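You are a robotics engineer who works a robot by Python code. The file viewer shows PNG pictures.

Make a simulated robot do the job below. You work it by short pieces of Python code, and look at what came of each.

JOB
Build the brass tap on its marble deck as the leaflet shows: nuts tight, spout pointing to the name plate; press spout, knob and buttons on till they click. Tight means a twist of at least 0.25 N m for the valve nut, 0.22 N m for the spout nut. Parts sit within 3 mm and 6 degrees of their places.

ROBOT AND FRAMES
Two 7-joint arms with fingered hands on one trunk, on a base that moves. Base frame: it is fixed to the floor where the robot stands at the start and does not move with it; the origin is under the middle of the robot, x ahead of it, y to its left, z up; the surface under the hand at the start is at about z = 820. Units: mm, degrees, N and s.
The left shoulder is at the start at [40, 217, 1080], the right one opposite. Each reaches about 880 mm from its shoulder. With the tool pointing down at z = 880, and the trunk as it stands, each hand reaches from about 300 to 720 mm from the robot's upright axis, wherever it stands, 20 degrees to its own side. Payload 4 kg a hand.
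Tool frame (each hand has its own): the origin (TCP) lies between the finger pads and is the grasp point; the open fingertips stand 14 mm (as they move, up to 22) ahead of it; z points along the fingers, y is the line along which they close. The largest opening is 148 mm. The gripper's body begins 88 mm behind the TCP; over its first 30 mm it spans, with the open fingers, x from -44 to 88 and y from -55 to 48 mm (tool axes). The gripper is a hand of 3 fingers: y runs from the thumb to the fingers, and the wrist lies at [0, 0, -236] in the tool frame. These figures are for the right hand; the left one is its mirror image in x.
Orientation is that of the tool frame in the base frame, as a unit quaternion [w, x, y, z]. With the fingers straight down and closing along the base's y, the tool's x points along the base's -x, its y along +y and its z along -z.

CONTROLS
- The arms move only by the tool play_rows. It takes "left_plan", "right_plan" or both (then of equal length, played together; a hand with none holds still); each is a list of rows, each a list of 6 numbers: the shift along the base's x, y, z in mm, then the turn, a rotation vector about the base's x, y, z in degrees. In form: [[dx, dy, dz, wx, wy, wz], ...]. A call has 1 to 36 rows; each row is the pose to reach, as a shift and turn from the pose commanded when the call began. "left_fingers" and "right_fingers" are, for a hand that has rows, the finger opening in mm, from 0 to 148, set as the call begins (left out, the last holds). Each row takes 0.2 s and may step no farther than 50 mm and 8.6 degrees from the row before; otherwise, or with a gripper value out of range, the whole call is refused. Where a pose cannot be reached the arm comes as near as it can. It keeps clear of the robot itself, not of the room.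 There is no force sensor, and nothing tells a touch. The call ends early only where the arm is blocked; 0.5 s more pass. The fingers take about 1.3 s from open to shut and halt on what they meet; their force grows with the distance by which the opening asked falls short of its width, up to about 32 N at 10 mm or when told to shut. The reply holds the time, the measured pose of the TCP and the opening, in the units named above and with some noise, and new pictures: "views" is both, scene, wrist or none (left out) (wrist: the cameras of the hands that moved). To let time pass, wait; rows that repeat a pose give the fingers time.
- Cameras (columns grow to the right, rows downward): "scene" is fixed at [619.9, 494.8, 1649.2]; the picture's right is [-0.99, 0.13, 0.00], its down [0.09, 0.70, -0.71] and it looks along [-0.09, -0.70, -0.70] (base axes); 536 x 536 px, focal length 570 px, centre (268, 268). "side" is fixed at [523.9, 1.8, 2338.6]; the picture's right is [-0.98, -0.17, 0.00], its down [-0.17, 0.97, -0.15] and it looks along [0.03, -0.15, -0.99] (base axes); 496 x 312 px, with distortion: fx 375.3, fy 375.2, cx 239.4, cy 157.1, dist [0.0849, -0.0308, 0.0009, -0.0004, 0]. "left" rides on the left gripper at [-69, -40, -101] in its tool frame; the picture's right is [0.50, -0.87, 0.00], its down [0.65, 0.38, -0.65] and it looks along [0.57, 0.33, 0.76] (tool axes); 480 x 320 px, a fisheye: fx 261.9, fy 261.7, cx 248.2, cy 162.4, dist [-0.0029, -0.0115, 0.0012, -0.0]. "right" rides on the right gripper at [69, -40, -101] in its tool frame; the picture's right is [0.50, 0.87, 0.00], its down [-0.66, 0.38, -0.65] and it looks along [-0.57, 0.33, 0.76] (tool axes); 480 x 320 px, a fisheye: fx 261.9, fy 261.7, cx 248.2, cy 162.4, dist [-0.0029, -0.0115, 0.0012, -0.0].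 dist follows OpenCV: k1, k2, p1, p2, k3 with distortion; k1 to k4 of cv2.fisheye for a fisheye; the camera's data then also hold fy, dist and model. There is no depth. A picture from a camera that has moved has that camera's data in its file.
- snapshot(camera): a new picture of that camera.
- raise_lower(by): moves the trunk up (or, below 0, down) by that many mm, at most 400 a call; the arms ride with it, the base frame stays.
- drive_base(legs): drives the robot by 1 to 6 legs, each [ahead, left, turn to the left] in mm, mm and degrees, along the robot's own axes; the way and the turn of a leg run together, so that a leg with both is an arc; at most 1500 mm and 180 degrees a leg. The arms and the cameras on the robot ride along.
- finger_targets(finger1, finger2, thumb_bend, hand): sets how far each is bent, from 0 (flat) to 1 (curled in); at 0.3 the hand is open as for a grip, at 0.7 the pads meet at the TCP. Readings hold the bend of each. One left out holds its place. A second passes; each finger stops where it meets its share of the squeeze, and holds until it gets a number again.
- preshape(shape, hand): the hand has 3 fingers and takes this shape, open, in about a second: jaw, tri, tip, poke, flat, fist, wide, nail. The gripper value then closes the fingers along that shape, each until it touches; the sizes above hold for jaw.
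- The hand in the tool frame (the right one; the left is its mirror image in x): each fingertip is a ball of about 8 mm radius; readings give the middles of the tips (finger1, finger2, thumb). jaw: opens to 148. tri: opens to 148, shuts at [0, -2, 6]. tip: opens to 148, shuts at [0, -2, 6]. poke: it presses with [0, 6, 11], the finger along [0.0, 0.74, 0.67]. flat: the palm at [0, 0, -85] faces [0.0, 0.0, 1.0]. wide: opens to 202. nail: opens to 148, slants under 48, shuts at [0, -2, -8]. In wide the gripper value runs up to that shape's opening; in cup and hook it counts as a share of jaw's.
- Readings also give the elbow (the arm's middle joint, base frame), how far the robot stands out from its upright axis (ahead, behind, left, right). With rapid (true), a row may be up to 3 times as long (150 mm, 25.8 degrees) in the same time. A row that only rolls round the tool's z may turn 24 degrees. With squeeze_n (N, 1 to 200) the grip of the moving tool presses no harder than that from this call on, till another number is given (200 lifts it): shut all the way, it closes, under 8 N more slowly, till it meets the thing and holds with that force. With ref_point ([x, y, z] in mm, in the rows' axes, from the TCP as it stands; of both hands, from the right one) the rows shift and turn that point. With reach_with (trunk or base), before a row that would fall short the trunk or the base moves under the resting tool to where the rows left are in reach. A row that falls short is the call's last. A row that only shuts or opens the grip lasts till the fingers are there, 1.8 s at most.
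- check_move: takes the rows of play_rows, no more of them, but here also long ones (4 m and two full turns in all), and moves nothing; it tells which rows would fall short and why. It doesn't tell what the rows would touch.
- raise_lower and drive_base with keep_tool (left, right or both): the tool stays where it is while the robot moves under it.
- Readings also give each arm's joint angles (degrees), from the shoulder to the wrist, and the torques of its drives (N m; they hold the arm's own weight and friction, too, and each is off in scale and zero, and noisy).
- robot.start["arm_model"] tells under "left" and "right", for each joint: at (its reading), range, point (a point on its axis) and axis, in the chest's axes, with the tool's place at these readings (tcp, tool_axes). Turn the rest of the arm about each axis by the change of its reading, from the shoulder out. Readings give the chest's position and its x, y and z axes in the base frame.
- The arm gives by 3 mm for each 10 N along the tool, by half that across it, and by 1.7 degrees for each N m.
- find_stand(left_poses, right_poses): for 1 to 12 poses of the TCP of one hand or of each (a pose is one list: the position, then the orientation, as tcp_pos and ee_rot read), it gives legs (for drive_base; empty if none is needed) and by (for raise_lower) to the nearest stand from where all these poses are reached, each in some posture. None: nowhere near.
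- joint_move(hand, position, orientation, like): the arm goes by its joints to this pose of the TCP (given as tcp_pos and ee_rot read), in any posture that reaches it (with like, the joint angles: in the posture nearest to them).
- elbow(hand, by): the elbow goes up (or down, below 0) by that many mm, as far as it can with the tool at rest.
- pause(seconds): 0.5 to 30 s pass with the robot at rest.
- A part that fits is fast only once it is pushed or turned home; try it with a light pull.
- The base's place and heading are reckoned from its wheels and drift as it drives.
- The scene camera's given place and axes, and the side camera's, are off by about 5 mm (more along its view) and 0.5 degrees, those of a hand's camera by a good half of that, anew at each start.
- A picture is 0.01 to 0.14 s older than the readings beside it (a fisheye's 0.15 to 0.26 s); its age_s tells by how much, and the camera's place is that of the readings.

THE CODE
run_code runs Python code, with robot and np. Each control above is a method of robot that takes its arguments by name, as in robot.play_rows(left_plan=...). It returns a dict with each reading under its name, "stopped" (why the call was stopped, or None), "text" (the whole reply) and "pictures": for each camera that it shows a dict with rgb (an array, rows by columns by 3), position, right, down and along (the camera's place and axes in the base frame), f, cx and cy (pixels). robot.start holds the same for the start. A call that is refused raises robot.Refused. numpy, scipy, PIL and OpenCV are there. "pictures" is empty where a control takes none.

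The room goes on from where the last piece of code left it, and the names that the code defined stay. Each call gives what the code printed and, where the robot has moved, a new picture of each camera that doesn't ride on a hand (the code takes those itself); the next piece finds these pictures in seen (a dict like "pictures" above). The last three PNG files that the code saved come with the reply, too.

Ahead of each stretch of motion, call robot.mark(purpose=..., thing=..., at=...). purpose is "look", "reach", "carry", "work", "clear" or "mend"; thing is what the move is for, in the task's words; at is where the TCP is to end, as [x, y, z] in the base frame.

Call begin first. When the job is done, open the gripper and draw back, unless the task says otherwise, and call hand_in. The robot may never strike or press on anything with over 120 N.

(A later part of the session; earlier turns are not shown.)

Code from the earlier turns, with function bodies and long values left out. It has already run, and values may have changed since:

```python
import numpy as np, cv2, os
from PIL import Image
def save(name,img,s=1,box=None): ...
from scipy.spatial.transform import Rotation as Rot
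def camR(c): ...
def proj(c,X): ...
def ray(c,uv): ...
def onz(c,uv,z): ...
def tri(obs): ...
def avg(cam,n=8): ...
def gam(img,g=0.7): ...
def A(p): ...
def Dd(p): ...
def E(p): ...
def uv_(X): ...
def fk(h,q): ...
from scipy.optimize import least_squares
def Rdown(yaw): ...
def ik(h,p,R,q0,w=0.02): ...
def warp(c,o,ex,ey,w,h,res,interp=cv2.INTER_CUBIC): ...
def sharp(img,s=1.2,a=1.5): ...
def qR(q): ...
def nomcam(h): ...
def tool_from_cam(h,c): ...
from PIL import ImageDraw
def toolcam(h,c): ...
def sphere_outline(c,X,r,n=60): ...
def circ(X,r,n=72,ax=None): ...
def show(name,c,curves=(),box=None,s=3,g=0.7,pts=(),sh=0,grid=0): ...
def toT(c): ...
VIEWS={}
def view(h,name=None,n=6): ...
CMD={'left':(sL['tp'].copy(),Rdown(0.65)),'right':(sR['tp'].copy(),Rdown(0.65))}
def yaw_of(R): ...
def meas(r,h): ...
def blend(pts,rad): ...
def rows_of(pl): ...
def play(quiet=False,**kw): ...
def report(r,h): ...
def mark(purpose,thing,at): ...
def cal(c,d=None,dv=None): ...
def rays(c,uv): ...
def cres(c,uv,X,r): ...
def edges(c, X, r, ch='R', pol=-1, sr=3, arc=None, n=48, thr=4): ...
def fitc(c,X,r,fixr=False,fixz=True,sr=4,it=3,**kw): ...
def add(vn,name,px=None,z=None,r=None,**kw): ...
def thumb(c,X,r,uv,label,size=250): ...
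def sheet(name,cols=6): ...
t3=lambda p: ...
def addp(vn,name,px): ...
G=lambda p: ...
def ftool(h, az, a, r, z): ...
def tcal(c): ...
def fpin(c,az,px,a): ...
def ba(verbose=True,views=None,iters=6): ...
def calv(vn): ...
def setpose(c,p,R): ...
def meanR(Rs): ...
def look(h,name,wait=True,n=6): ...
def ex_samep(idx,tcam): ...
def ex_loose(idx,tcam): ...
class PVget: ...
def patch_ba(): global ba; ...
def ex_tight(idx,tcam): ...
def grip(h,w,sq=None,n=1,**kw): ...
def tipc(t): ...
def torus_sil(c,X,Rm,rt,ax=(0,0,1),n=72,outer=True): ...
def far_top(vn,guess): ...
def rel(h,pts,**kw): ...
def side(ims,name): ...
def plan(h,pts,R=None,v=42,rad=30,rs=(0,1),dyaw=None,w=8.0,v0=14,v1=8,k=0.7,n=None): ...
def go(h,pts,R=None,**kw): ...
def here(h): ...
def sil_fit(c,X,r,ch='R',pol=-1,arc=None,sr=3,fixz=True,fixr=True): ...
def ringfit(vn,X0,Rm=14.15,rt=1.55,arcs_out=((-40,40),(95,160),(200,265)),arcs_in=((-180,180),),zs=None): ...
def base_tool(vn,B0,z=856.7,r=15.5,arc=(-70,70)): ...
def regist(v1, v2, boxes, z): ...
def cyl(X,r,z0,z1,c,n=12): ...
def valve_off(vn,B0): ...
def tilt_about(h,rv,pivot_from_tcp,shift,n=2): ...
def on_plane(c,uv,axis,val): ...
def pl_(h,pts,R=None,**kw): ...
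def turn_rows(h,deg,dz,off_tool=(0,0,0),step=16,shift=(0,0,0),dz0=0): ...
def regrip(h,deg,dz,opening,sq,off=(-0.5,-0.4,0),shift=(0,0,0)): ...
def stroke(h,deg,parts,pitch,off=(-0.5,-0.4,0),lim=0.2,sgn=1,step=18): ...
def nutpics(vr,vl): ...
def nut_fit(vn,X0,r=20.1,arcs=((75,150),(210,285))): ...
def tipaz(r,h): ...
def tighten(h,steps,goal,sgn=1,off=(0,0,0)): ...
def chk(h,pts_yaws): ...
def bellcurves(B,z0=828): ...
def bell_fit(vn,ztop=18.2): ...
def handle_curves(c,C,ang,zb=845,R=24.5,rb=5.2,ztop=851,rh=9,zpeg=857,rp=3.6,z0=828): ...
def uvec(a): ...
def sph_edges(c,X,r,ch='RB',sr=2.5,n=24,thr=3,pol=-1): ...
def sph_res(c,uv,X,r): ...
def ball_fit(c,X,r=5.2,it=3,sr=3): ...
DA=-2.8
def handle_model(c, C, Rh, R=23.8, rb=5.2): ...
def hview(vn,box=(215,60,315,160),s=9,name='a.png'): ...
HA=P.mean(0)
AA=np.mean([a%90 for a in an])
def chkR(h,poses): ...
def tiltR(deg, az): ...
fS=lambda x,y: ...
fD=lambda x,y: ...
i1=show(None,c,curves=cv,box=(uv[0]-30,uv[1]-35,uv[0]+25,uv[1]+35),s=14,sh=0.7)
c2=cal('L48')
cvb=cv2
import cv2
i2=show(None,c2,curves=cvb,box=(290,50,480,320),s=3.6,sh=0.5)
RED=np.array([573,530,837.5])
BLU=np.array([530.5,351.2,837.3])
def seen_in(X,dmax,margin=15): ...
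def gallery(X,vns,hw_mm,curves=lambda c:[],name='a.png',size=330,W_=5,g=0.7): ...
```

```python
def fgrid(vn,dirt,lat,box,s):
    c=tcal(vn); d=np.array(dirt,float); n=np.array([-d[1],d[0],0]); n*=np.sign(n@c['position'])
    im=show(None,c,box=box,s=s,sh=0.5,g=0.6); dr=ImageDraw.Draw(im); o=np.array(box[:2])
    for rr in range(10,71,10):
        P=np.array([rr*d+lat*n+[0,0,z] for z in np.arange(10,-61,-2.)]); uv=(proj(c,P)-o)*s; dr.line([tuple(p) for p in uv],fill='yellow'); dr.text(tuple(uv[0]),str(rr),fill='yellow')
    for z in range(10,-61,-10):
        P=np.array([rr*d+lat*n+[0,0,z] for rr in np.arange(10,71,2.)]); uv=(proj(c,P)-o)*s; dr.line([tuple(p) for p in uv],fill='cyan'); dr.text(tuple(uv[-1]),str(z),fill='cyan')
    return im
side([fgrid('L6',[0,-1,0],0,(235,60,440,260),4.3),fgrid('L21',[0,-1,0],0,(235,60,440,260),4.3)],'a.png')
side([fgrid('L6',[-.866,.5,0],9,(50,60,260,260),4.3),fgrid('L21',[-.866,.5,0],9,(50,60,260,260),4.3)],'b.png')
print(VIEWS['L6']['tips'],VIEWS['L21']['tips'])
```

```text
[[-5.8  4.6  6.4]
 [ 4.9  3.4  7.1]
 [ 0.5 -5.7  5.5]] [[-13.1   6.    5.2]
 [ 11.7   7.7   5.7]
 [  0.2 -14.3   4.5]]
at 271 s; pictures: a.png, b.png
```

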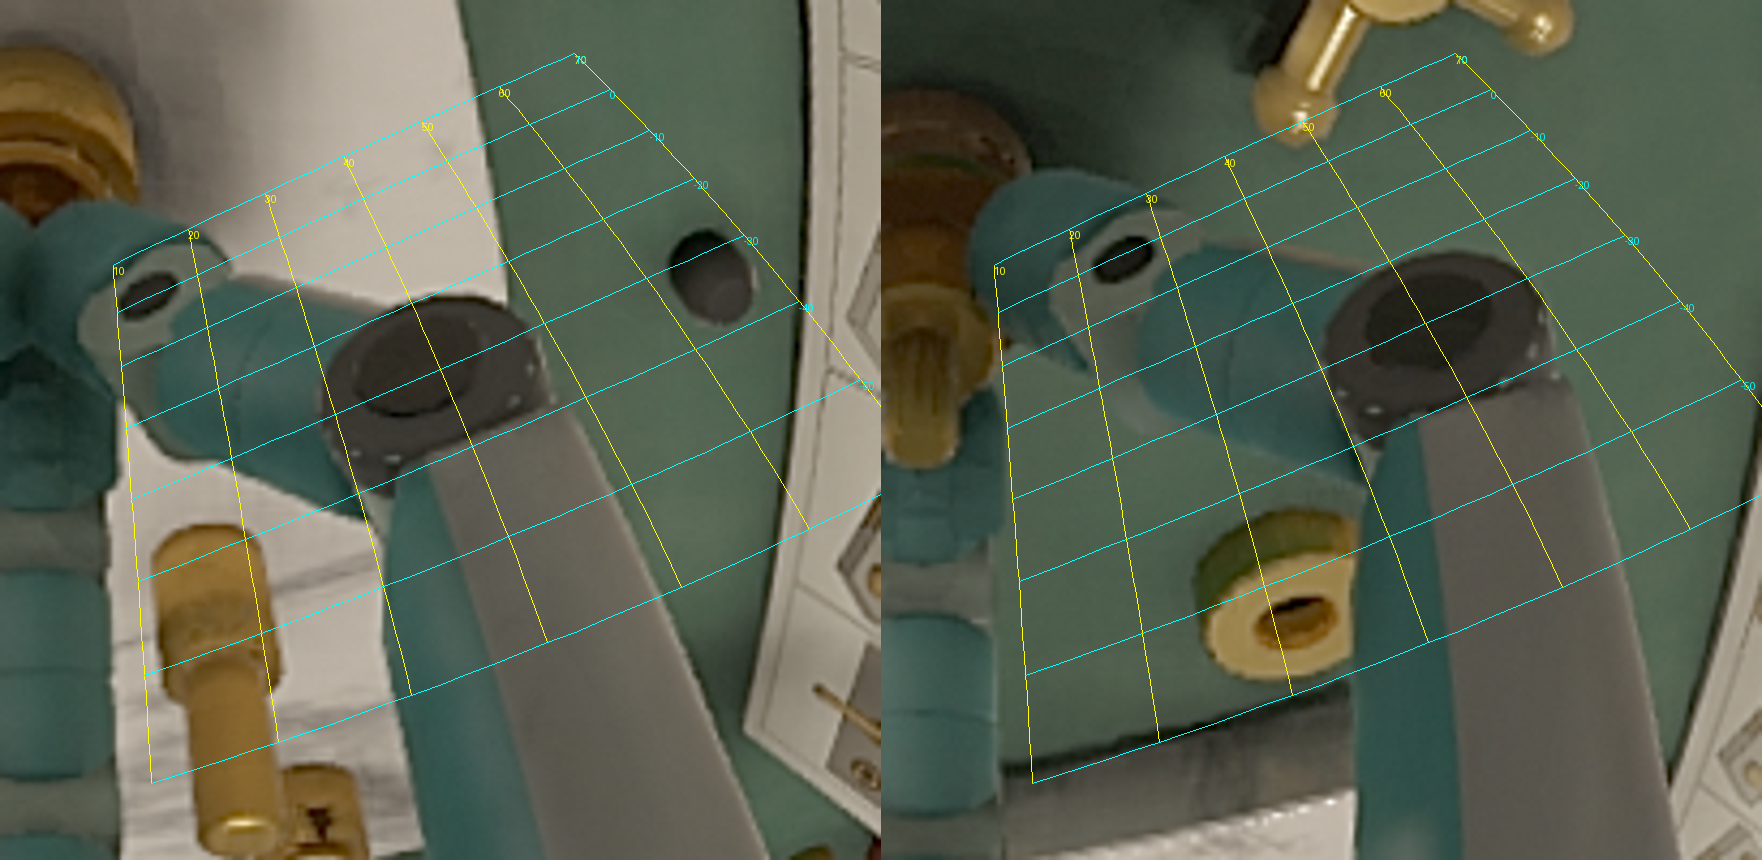

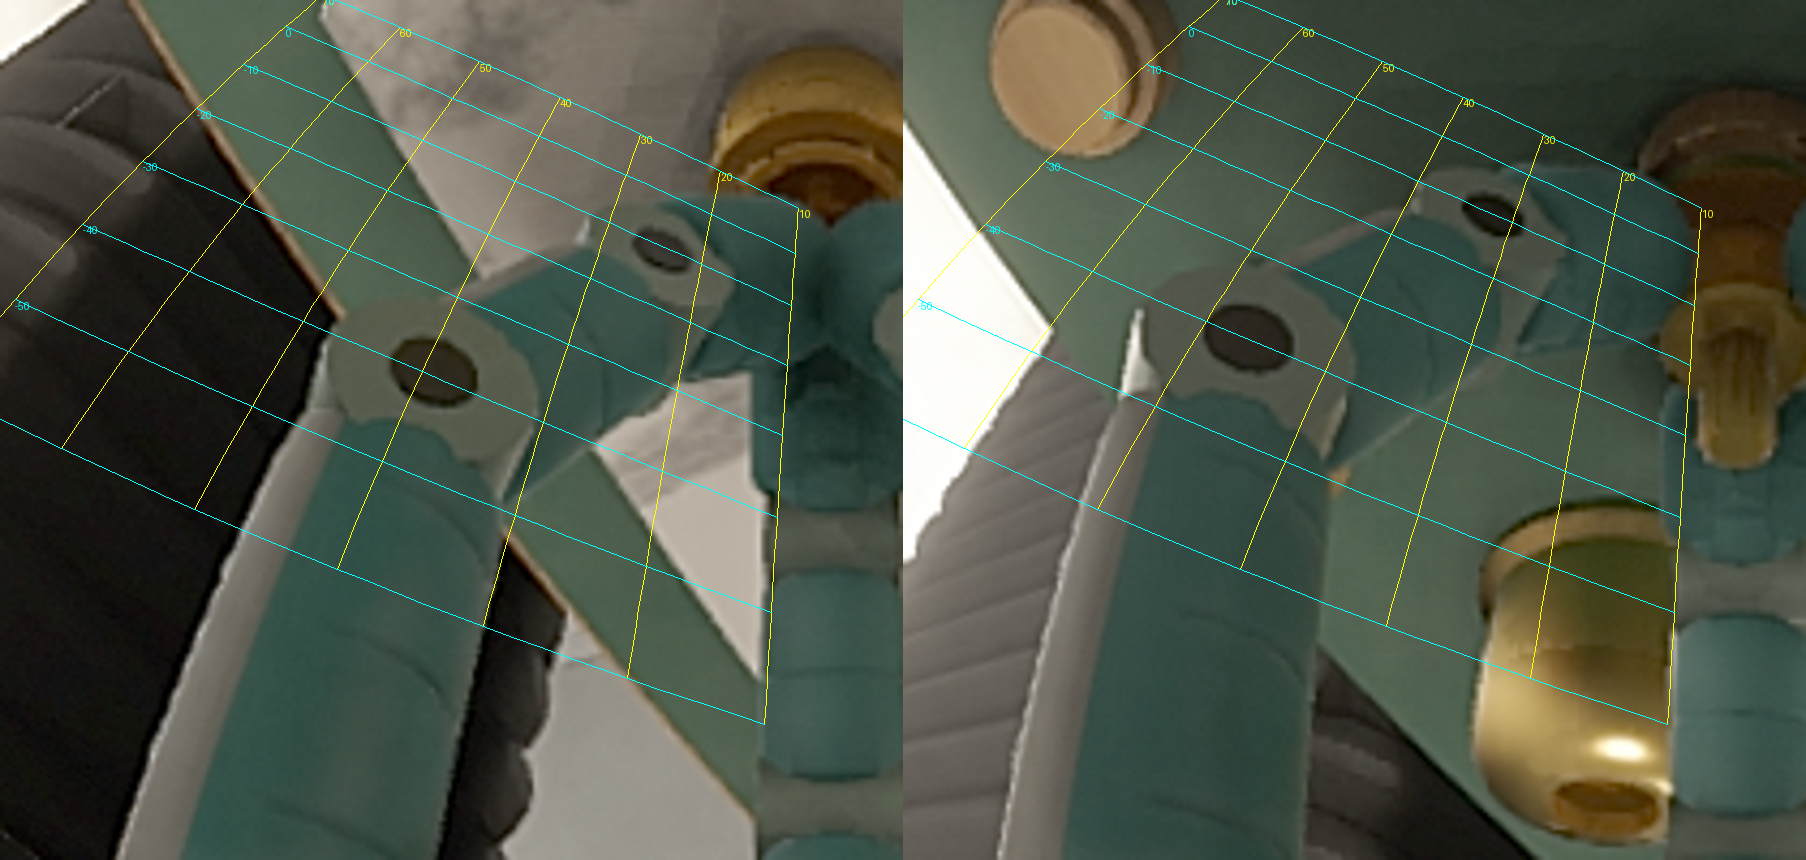

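```python
thA=AA+45; RA=tiltR(6,0)@Rdown(thA+90)
TA=HA-12.9*uvec(thA)-6*RA[:,2]+[0,0,-0.3]; print(TA)
print(chkR('left',[([410,141,975],CMD['left'][1]),([500,540,975],Rdown(150)),([620,590,945],RA),(TA+[-3,0,70],RA),(TA+[0,0,36],RA),(TA,RA)]))
mark('clear','cross handle',[410,141,962])
p=here('left')
pl=[(np.zeros(3),np.zeros(3))]*2+pl_('left',[[p[0],p[1],960]],v=24,v0=10,v1=20)
r=play(left=pl,left_fingers=51,quiet=True)
mark('reach','second cross handle',TA)
r=go('left',[[p[0]+3,p[1]+25,968],[470,540,968],[610,592,945],TA+[-8,0,75],TA+[-1,0,36]],R=RA,rs=(0.1,0.8),v=46,v0=25,v1=7,rad=50)
cl=look('left','L54'); c=cal(cl)
show('a.png',c,curves=handle_curves(c,HA,AA,R=23.8)+[np.linspace([620,665,881],[800,665,881],40)],s=2)
```

```text
[718.53  589.798 850.667]
every row is in reach
left fingertips at the last pose, as now bent (base frame): [[850.0, -315.0, 842.0], [866.0, -358.0, 848.0], [895.0, -321.0, 846.0]]
t=278.6 left p=[716.9 590.4 886.5] err=[ 0.1 -1.   0.6] yaw=171.8 rerr=[-0.08 -0.15  0.12] w=51.6 q=[90.6, 22.2, -78.5, 32.6, -136.2, 110.1, 55.4]
   tips=[[-29.6, 16.3, 5.6], [28.6, 17.0, 5.4], [0.4, -32.9, 6.6]] tq=[22.3, 0.65, 4.77, 1.04, -0.06, 0.11, 0.19]
L54 tcp [718.14 589.62 886.1 ] err [ 1.31 -1.77  0.23] rerr [-0.13 -0.11  0.11] read-cam [-1.86  0.3   0.17] w 51.6
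at 279 s; pictures: scene, side, a.png
```

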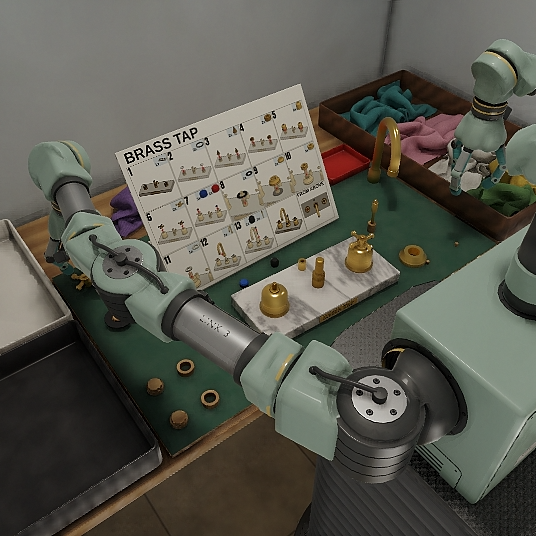

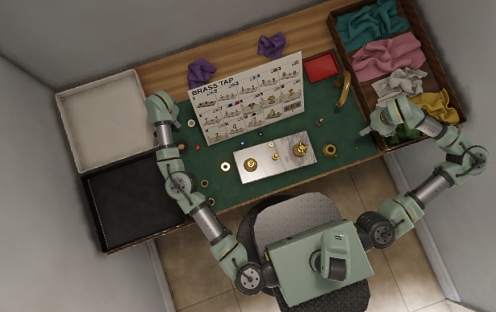

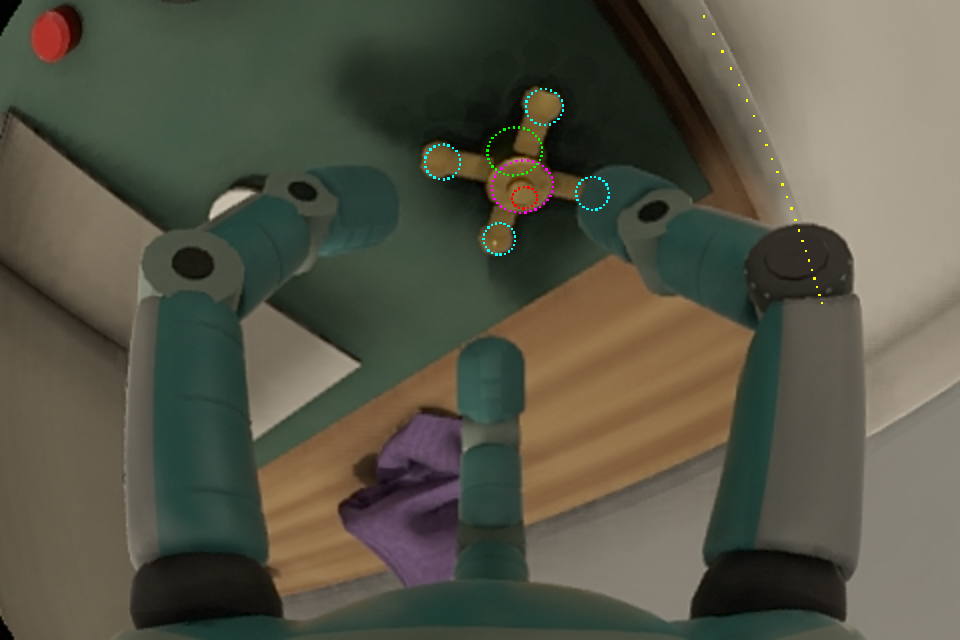

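```python
c=cal('L54')
Bs=[ball_fit(c,HA+23.8*uvec(AA+90*k)) for k in range(4)]
for b in Bs: print(b)
print(fitc(c,[HA[0],HA[1],851],9.4,ch='R',sr=3)[:2])
show('a.png',c,curves=[np.linspace([620,u,z],[800,u,z],60) for u,z in ((665,881),(660,881),(655,881),(665,822))],box=(280,0,420,130),s=7,sh=0.7)
```

```text
(array([740.148, 616.75 , 845.   ]), 0, 9)
(array([706.023, 621.364, 845.   ]), 16, 0.1524342833928669)
(array([700.707, 587.94 , 845.   ]), 17, 0.11130366177992546)
(array([734.294, 582.785, 845.   ]), 19, 0.054351400744184986)
(array([720.184, 602.304, 851.   ]), np.float64(9.402467364418026))
at 279 s; pictures: a.png
```

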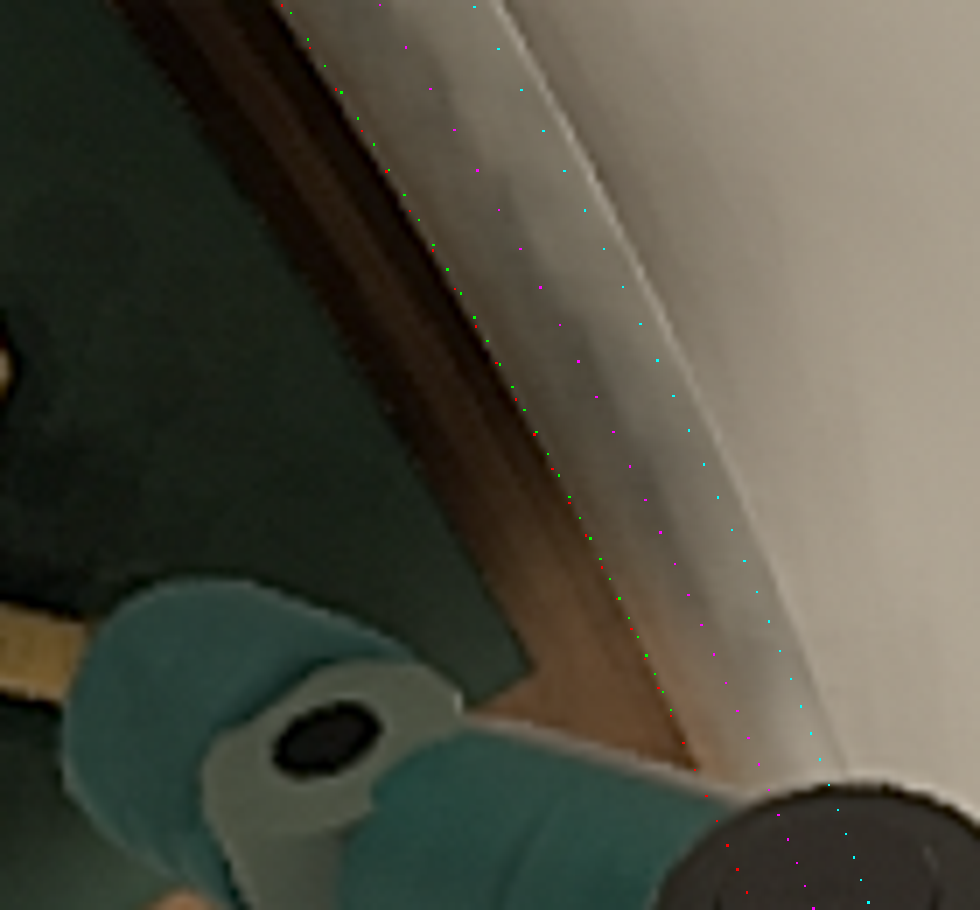

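```python
HA=np.array([720.2,602.2,845]); AA=36.2
r=rel('left',[[0,-0.2,-35.2]],v=16,v0=10,v1=5,f=48)
cl=look('left','L55'); c=cal(cl)
print(fitc(c,[HA[0],HA[1],851],9.4,ch='R',sr=3)[:2])
show('a.png',c,curves=handle_curves(c,HA,AA,R=23.8),box=(160,55,360,215),s=5,sh=0.7)
print([ (cl['tp']+cl['tR']@t).round(1) for t in cl['tips']])
```

```text
t=280.4 left p=[717.3 591.3 851.6] err=[0.5 0.1 0.9] yaw=171.8 rerr=[-0.08 -0.15  0.12] w=48.1 q=[87.0, 22.8, -77.4, 34.3, -135.8, 106.4, 58.1]
   tips=[[-27.3, 15.8, 5.5], [27.5, 15.4, 6.7], [0.6, -31.8, 6.4]] tq=[22.48, 1.19, 5.01, 1.03, -0.12, -0.09, 0.2]
L55 tcp [717.62 589.98 851.19] err [ 0.79 -1.22  0.52] rerr [-0.1  -0.13  0.13] read-cam [-0.66  1.63  0.35] w 48.1
(array([720.446, 602.693, 851.   ]), np.float64(9.419192401700332))
[array([689.1, 578.3, 842.6]), array([743.2, 570.8, 847.2]), array([723.4, 621.4, 845.3])]
at 281 s; pictures: scene, side, a.png
```

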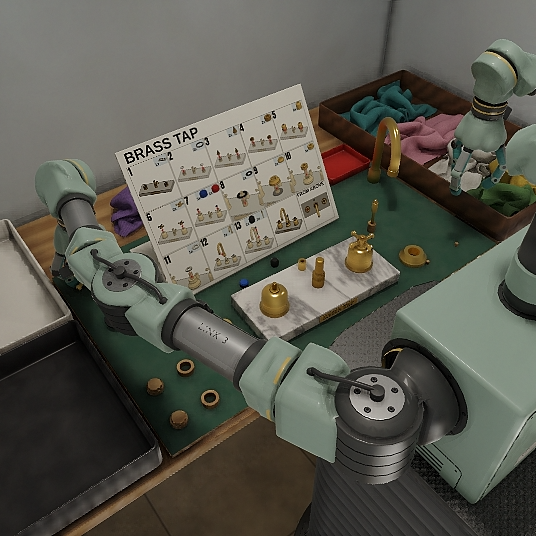

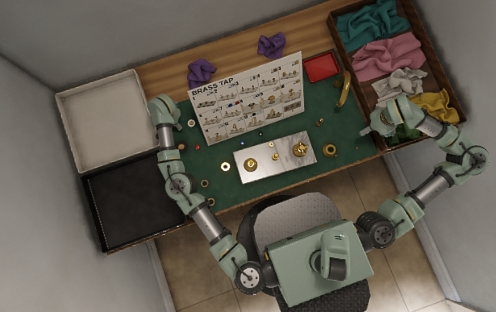

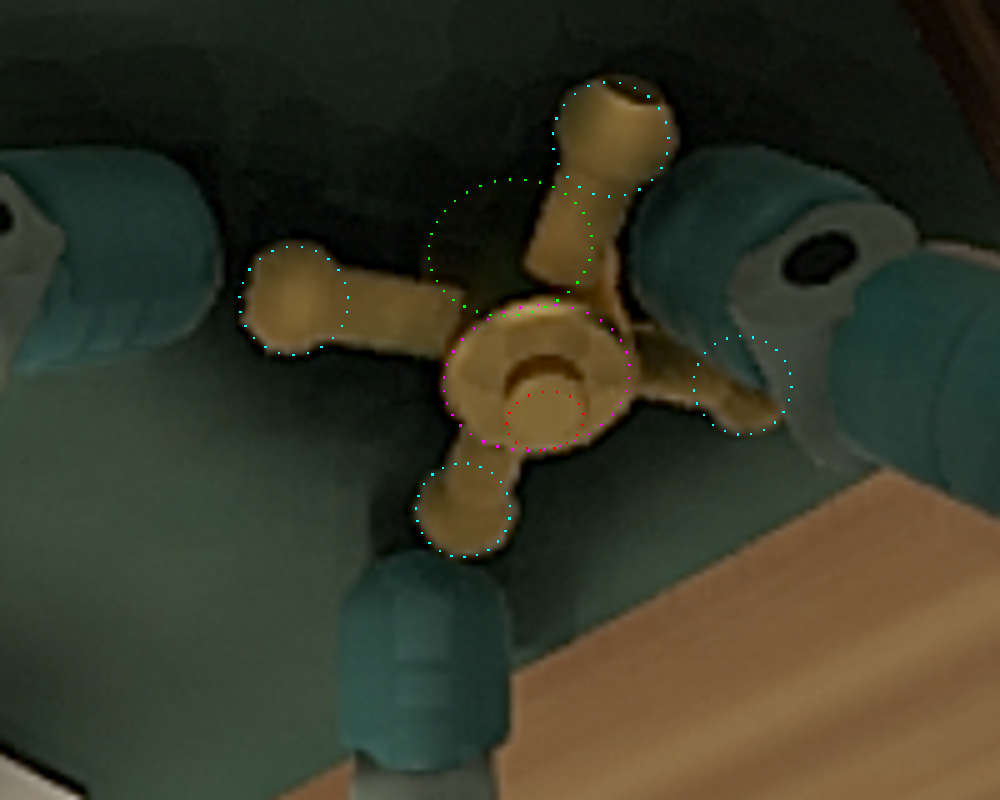

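```python
r=grip('left',0,8)
cl=look('left','L56',wait=False); c=cal(cl)
X=fitc(c,[HA[0],HA[1],851],9.4,ch='R',sr=3)[0]; print(X)
for k in range(4): print(ball_fit(c,np.r_[X[:2],845]+23.8*uvec(AA+90*k)))
show('a.png',c,curves=handle_curves(c,X,AA,R=23.8),box=(160,55,360,215),s=5,sh=0.7)
```

```text
t=281.9 left p=[717.2 591.4 851.6] err=[0.3 0.2 0.9] yaw=171.8 rerr=[-0.08 -0.15  0.12] w=36.4 q=[87.0, 22.9, -77.4, 34.4, -135.8, 106.4, 58.1]
   tips=[[-17.8, 14.7, 5.2], [14.7, 8.7, 1.6], [0.2, -25.9, 5.6]] tq=[22.45, 0.72, 5.08, 0.72, -0.09, -0.13, 0.17]
L56 tcp [717.54 589.84 851.34] err [ 0.71 -1.35  0.67] rerr [-0.1  -0.14  0.13] read-cam [-0.62  1.71  0.44] w 36.4
[721.838 602.208 851.   ]
(array([741.043, 616.265, 845.   ]), 0, 9)
(array([706.416, 620.933, 845.   ]), 19, 0.0887576463750861)
(array([703.183, 586.802, 845.   ]), 15, 0.17819368059301777)
(array([735.158, 584.94 , 845.   ]), 13, 0.18686024406239188)
at 282 s; pictures: scene, side, a.png
```

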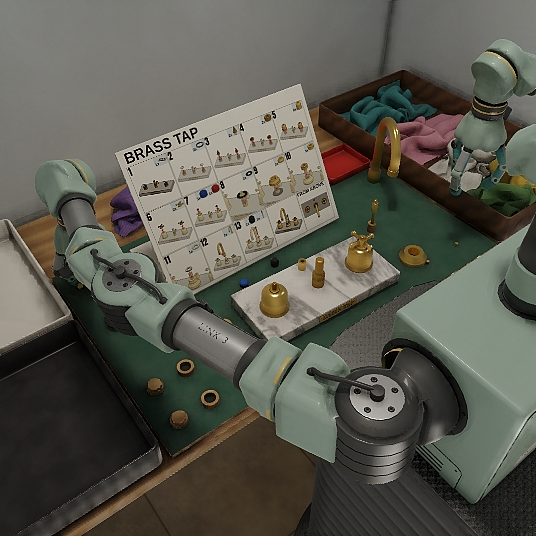

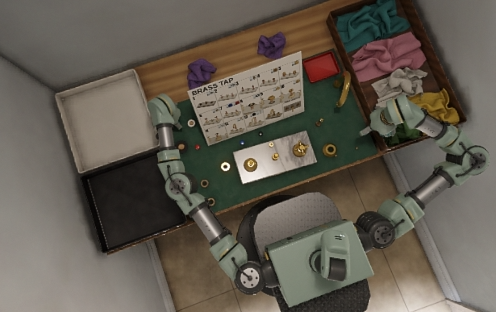

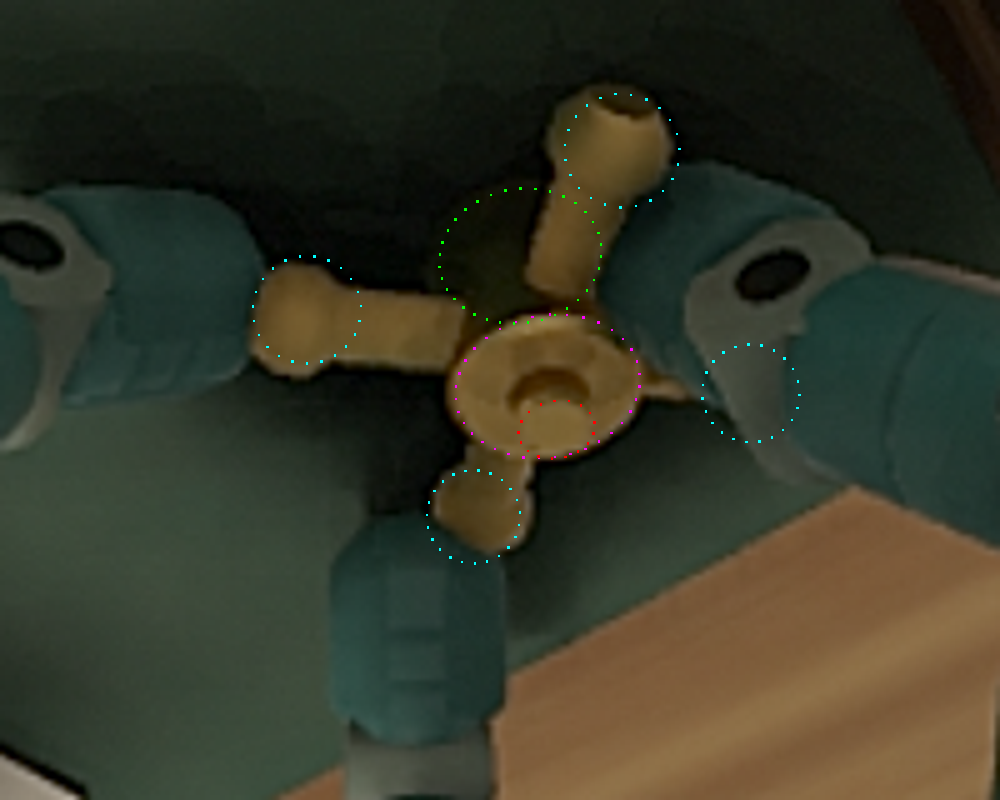

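```python
cl=look('left','L57'); c=cal(cl)
print(cl['tips'],[ (cl['tp']+cl['tR']@t).round(1) for t in cl['tips']])
show('a.png',c,curves=handle_curves(c,HA,AA,R=23.8),box=(160,55,360,215),s=5,sh=0.7)
s=view('scene','S11'); cS=cal('S11'); uv=proj(cS,HA)
show('b.png',cS,curves=handle_curves(cS,HA,AA,R=23.8),box=(uv[0]-30,uv[1]-30,uv[0]+30,uv[1]+25),s=14,sh=0.7)
```

```text
L57 tcp [717.65 590.34 851.12] err [ 0.82 -0.86  0.46] rerr [-0.09 -0.13  0.15] read-cam [-0.76  1.63  0.46] w 34.8
[[-18.2   9.4   3.7]
 [ 15.9  10.5   2.2]
 [ -0.3 -22.3   3.9]] [array([698.8, 583.6, 845.4]), array([732. , 577.7, 850.5]), array([721. , 612.4, 847.5])]
at 283 s; pictures: scene, side, a.png, b.png
```

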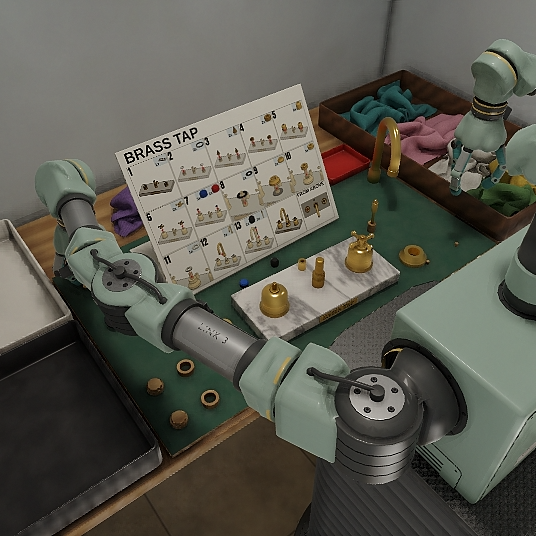

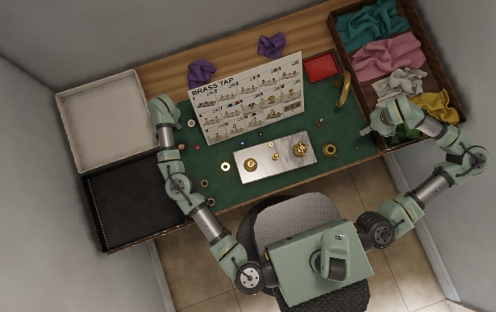

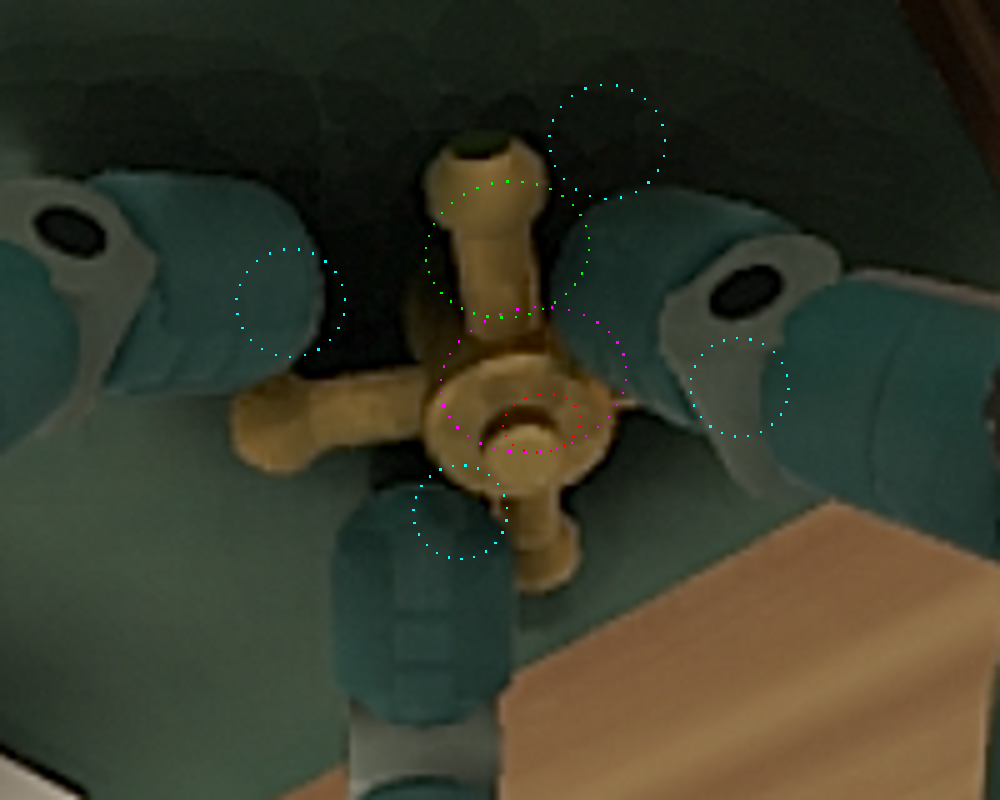

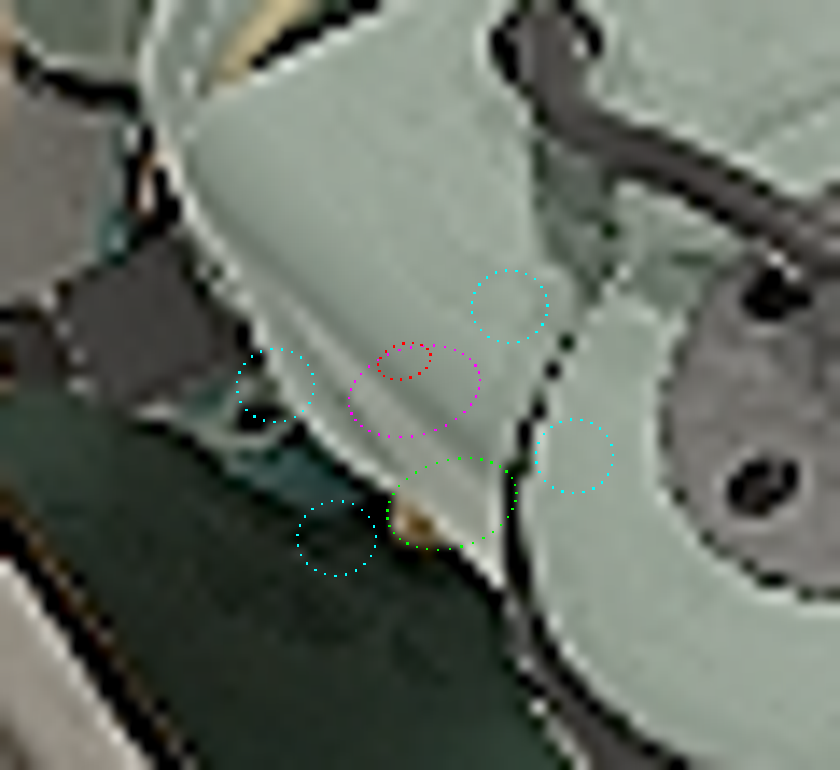

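```python
def handle_pnp(c,pts,C0,ang0,prior=0.02,zw=0.0):
    # pts: dict name->pixel ; names b0..b3, top, peg, foot
    M={'b0':[23.8,0,0],'b1':[0,23.8,0],'b2':[-23.8,0,0],'b3':[0,-23.8,0],'top':[0,0,6],'peg':[0,0,10],'foot':[0,0,-15]}
    def pose(p): return np.array(C0)+p[:3],Rot.from_rotvec(np.radians([p[3],p[4],0])).as_matrix()@Rot.from_euler('z',ang0+p[5],degrees=True).as_matrix()
    def f(p):
        C,Rh=pose(p); return np.r_[np.concatenate([proj(c,C+Rh@np.array(M[k]))-np.array(u) for k,u in pts.items()]),prior*p[3:5],zw*p[2]]
    s=least_squares(f,np.zeros(6)); C,Rh=pose(s.x); print('C',C.round(2),'tilt',s.x[3:5].round(1),'ang',round(ang0+s.x[5],1),'res',np.abs(s.fun).max().round(2)); return C,Rh
c=cal('L57'); q=lambda x,y:(160+x/5,55+y/5)
C,Rh=handle_pnp(c,{'b1':q(487,187),'b2':q(281,421),'b3':q(535,545),'top':q(520,424),'peg':q(521,456)},[722,597,845],55,zw=0.3)
show('a.png',c,curves=handle_model(c,C,Rh),box=(190,65,330,190),s=7,sh=0.7)
```

```text
C [722.77 598.5  846.2 ] tilt [1.2 0.1] ang 59.8 res 0.45
at 283 s; pictures: a.png
```

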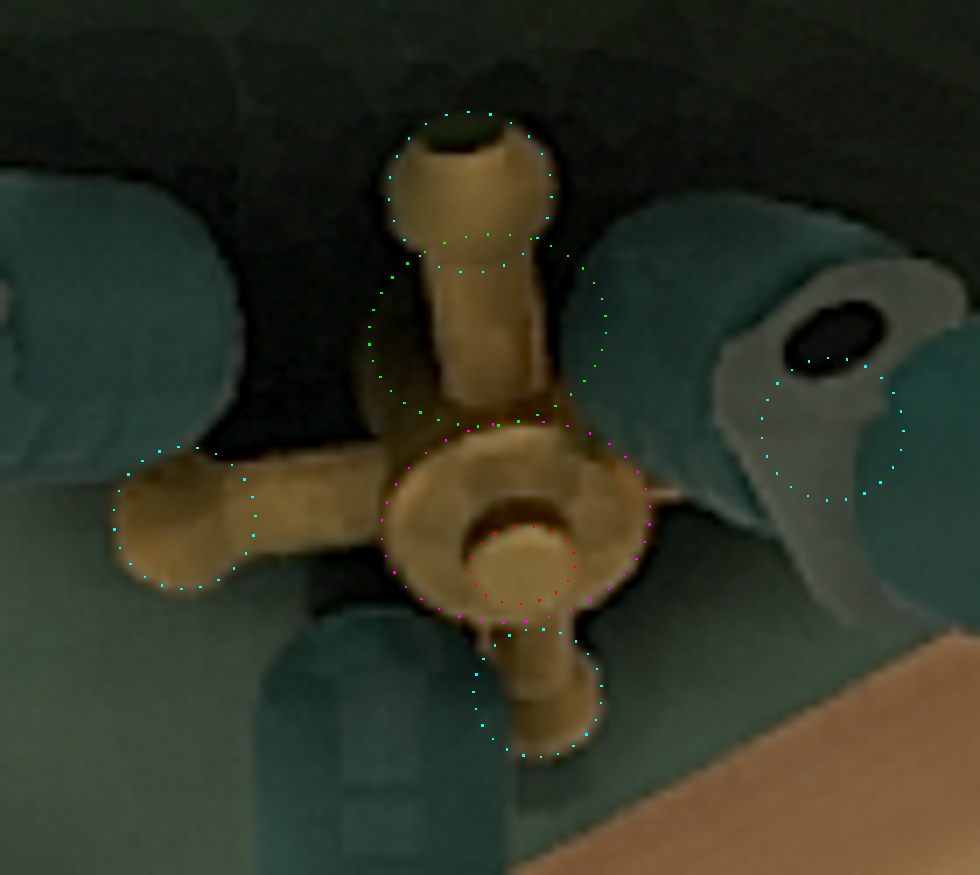

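```python
mark('mend','second cross handle',[714,596,848])
HA=np.array([722.8,598.5,845]); AA=59.8
RA=tiltR(6,14.8)@Rdown(164.8)
TA=HA+9*uvec(194.8)-6*RA[:,2]*[1,1,0]+[0,0,3.1]; print(TA)
d=TA-VIEWS['L57']['tp']
pl=[(np.zeros(3),np.zeros(3))]*2+pl_('left',[here('left')+d],R=RA,v=4,v0=4,v1=4)
r=play(left=pl,left_fingers=27)
cl=look('left','L58'); c=cal(cl)
print(cl['tips'],[ (cl['tp']+cl['tR']@t).round(1) for t in cl['tips']])
show('a.png',c,curves=handle_curves(c,HA,AA,R=23.8),box=(190,65,330,190),s=7,sh=0.7)
```

```text
[713.492 596.041 848.1  ]
t=284.2 left p=[712.9 596.4 847.7] err=[ 0.2 -0.5  0.1] yaw=164.9 rerr=[-0.14  0.05  0.01] w=24.3 q=[87.1, 23.8, -79.3, 36.6, -135.8, 106.6, 52.5]
   tips=[[-15.9, 9.5, 5.5], [15.7, 10.6, 5.1], [-0.2, -20.0, 6.2]] tq=[22.13, 1.0, 4.98, 0.58, -0.12, -0.02, 0.15]
L58 tcp [713.71 595.28 847.97] err [ 1.05 -1.62  0.33] rerr [-0.08  0.04  0.12] read-cam [-1.39  0.97 -0.79] w 26.4
[[-17.8   9.5   4.6]
 [ 17.   10.    4.7]
 [  0.  -20.2   4.3]] [array([694.6, 590.9, 841.3]), array([727.9, 581.3, 844.3]), array([719.3, 614.9, 844.7])]
at 285 s; pictures: scene, side, a.png
```

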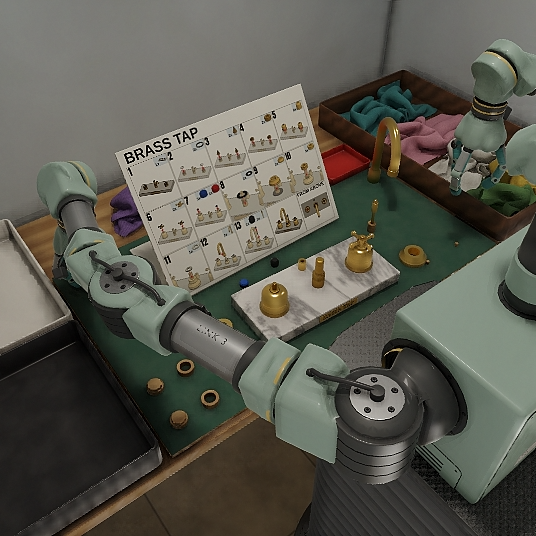

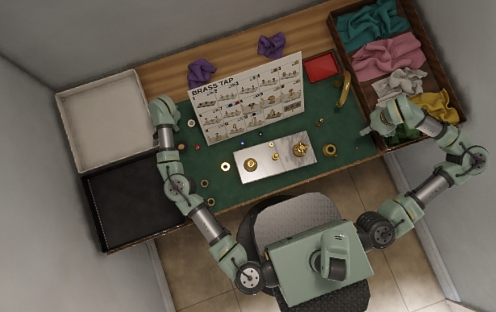

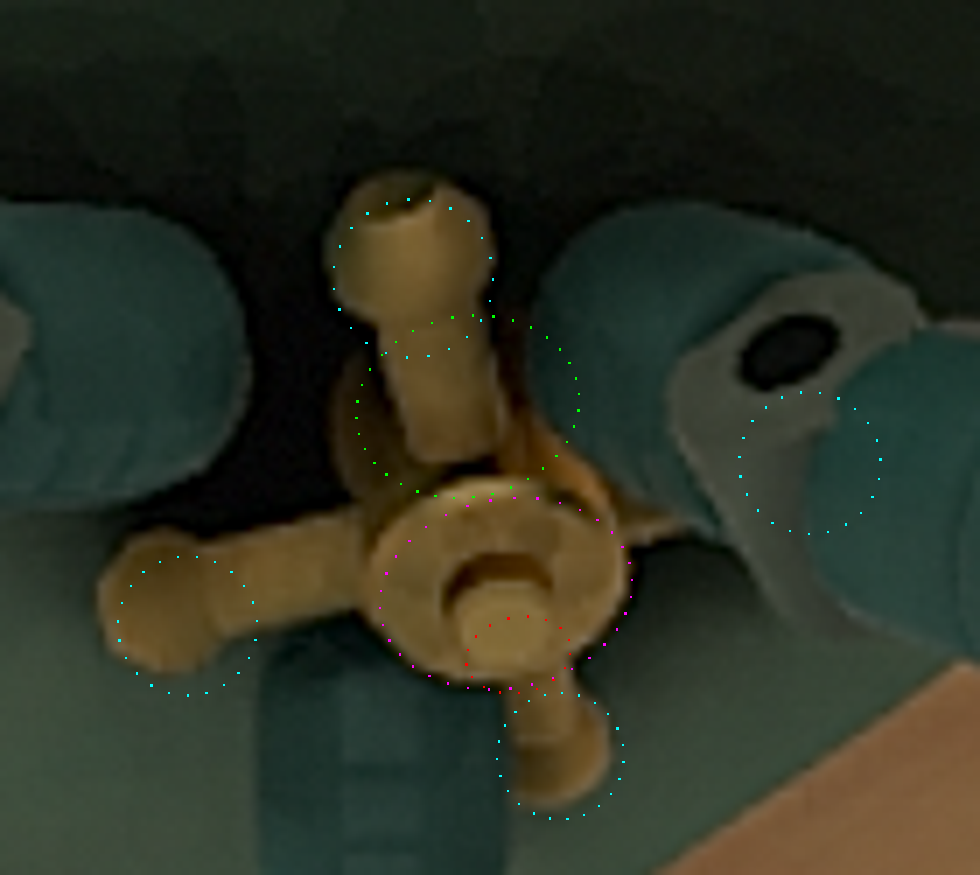

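```python
r=grip('left',0,6)
cl=look('left','L59'); c=cal(cl)
print(cl['tips'],[ (cl['tp']+cl['tR']@t).round(1) for t in cl['tips']])
show('a.png',c,curves=handle_curves(c,[721.5,598.6],AA,R=23.8),box=(190,65,330,190),s=7,sh=0.7)
```

```text
t=285.7 left p=[712.9 596.2 847.3] err=[ 0.3 -0.7 -0.3] yaw=165.1 rerr=[-0.15  0.05  0.17] w=14.4 q=[87.0, 23.8, -79.3, 36.6, -135.8, 106.6, 52.6]
   tips=[[-7.0, 4.3, 5.3], [15.2, 10.3, 5.6], [0.2, -19.0, 6.0]] tq=[22.56, 0.31, 5.14, 1.08, -0.13, -0.04, 0.17]
L59 tcp [713.95 594.67 848.3 ] err [ 1.28 -2.23  0.66] rerr [-0.07  0.05  0.04] read-cam [-1.16 -0.3   0.83] w 13.9
[[ -5.8   3.3   5.2]
 [ 15.6  10.    5.7]
 [  0.2 -18.3   6.2]] [array([708. , 593.1, 842.4]), array([726.9, 581.1, 843.5]), array([719.5, 612.4, 843.1])]
at 286 s; pictures: scene, side, a.png
```

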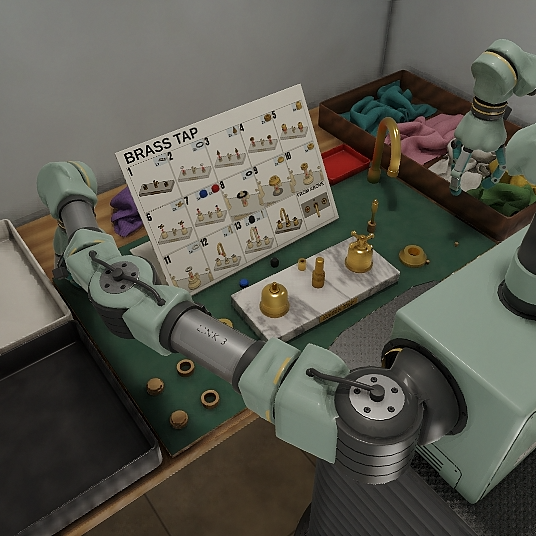

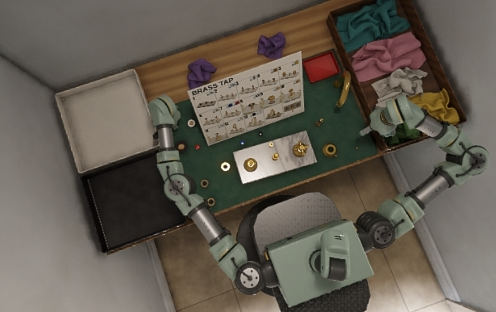

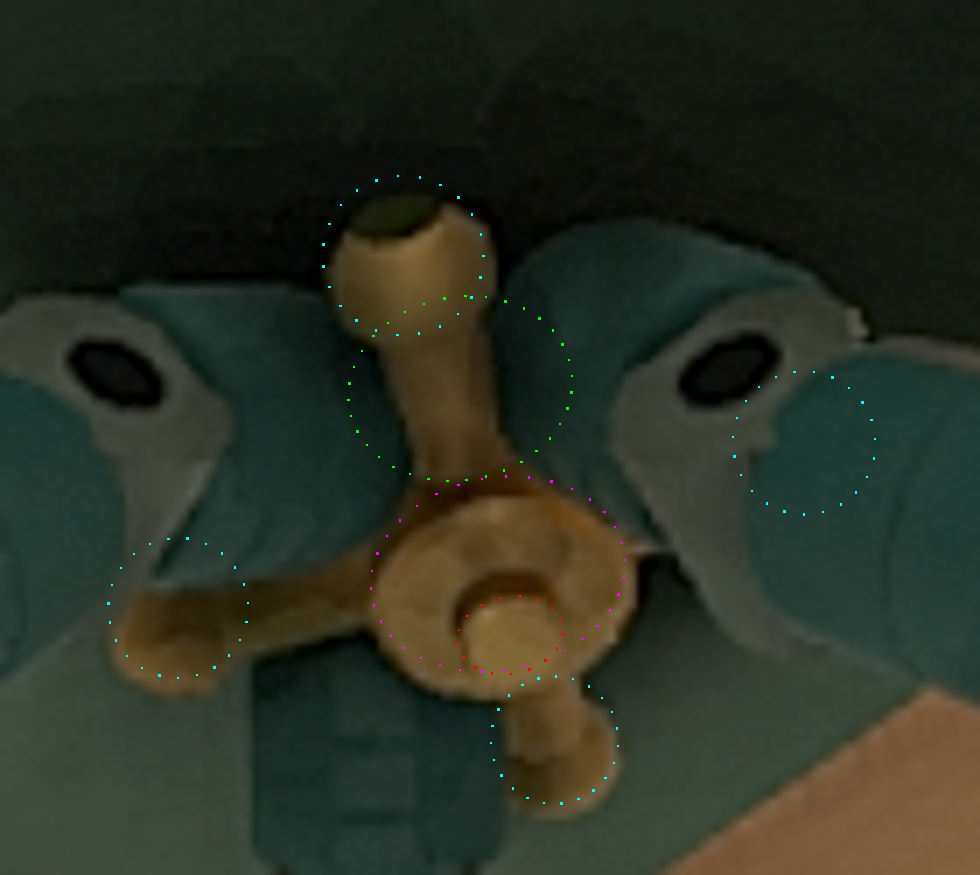

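```python
c=cal('L59'); q=lambda x,y:(190+x/7,65+y/7)
C,Rh=handle_pnp(c,{'b1':q(412,272),'b2':q(180,628),'b3':q(557,754),'top':q(505,598),'peg':q(512,640)},[722,597.5,845],60,zw=0.5)
v=VIEWS['L59']; Ct=v['tR'].T@(C-v['tp']); Rt=v['tR'].T@Rh
ang=np.degrees(np.arctan2(Rh[1,0],Rh[0,0])); dy=DA-ang; print(dy)
VL=np.array([430.7,353.2])
oh=Rot.from_euler('z',dy,degrees=True).as_matrix()@(C-v['tp']); T1=np.array([VL[0]-oh[0],VL[1]-oh[1],0]); print(T1)
mark('carry','second cross handle',[T1[0],T1[1],925])
pL=here('left')
r=go('left',[[pL[0]-3,pL[1],905],[610,590,950],[470,520,965],[T1[0],T1[1]+5,968],[T1[0],T1[1],956]],dyaw=dy,rs=(0.2,0.88),v=42,v0=8,v1=8,rad=40)
cl=look('left','L60'); c=cal(cl)
C=cl['tp']+cl['tR']@Ct; Rh=cl['tR']@Rt
show('a.png',c,curves=handle_model(c,C,Rh)+[circ([*VL,904.2],9.4),circ([*VL,920],4)],box=(190,55,330,190),s=7,sh=0.7)
```

```text
C [722.16 598.23 846.21] tilt [-0.3  0.8] ang 59.3 res 0.6
-62.14885451089682
[423.723 358.798   0.   ]
t=290.8 left p=[422.8 360.4 955.9] err=[-0.3  0.   0.7] yaw=102.9 rerr=[0.   0.21 0.09] w=13.9 q=[93.7, 28.8, -72.1, 121.3, -125.4, 125.7, 61.7]
   tips=[[-4.6, 2.9, 4.9], [15.6, 10.0, 5.7], [0.2, -18.3, 6.2]] tq=[17.01, 0.67, 7.4, -1.54, -0.07, 0.05, 0.13]
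L60 tcp [422.52 358.41 956.85] err [-0.5  -1.99  1.65] rerr [0.01 0.23 0.11] read-cam [-0.13 -0.44 -0.59] w 13.9
at 291 s; pictures: scene, side, a.png
```

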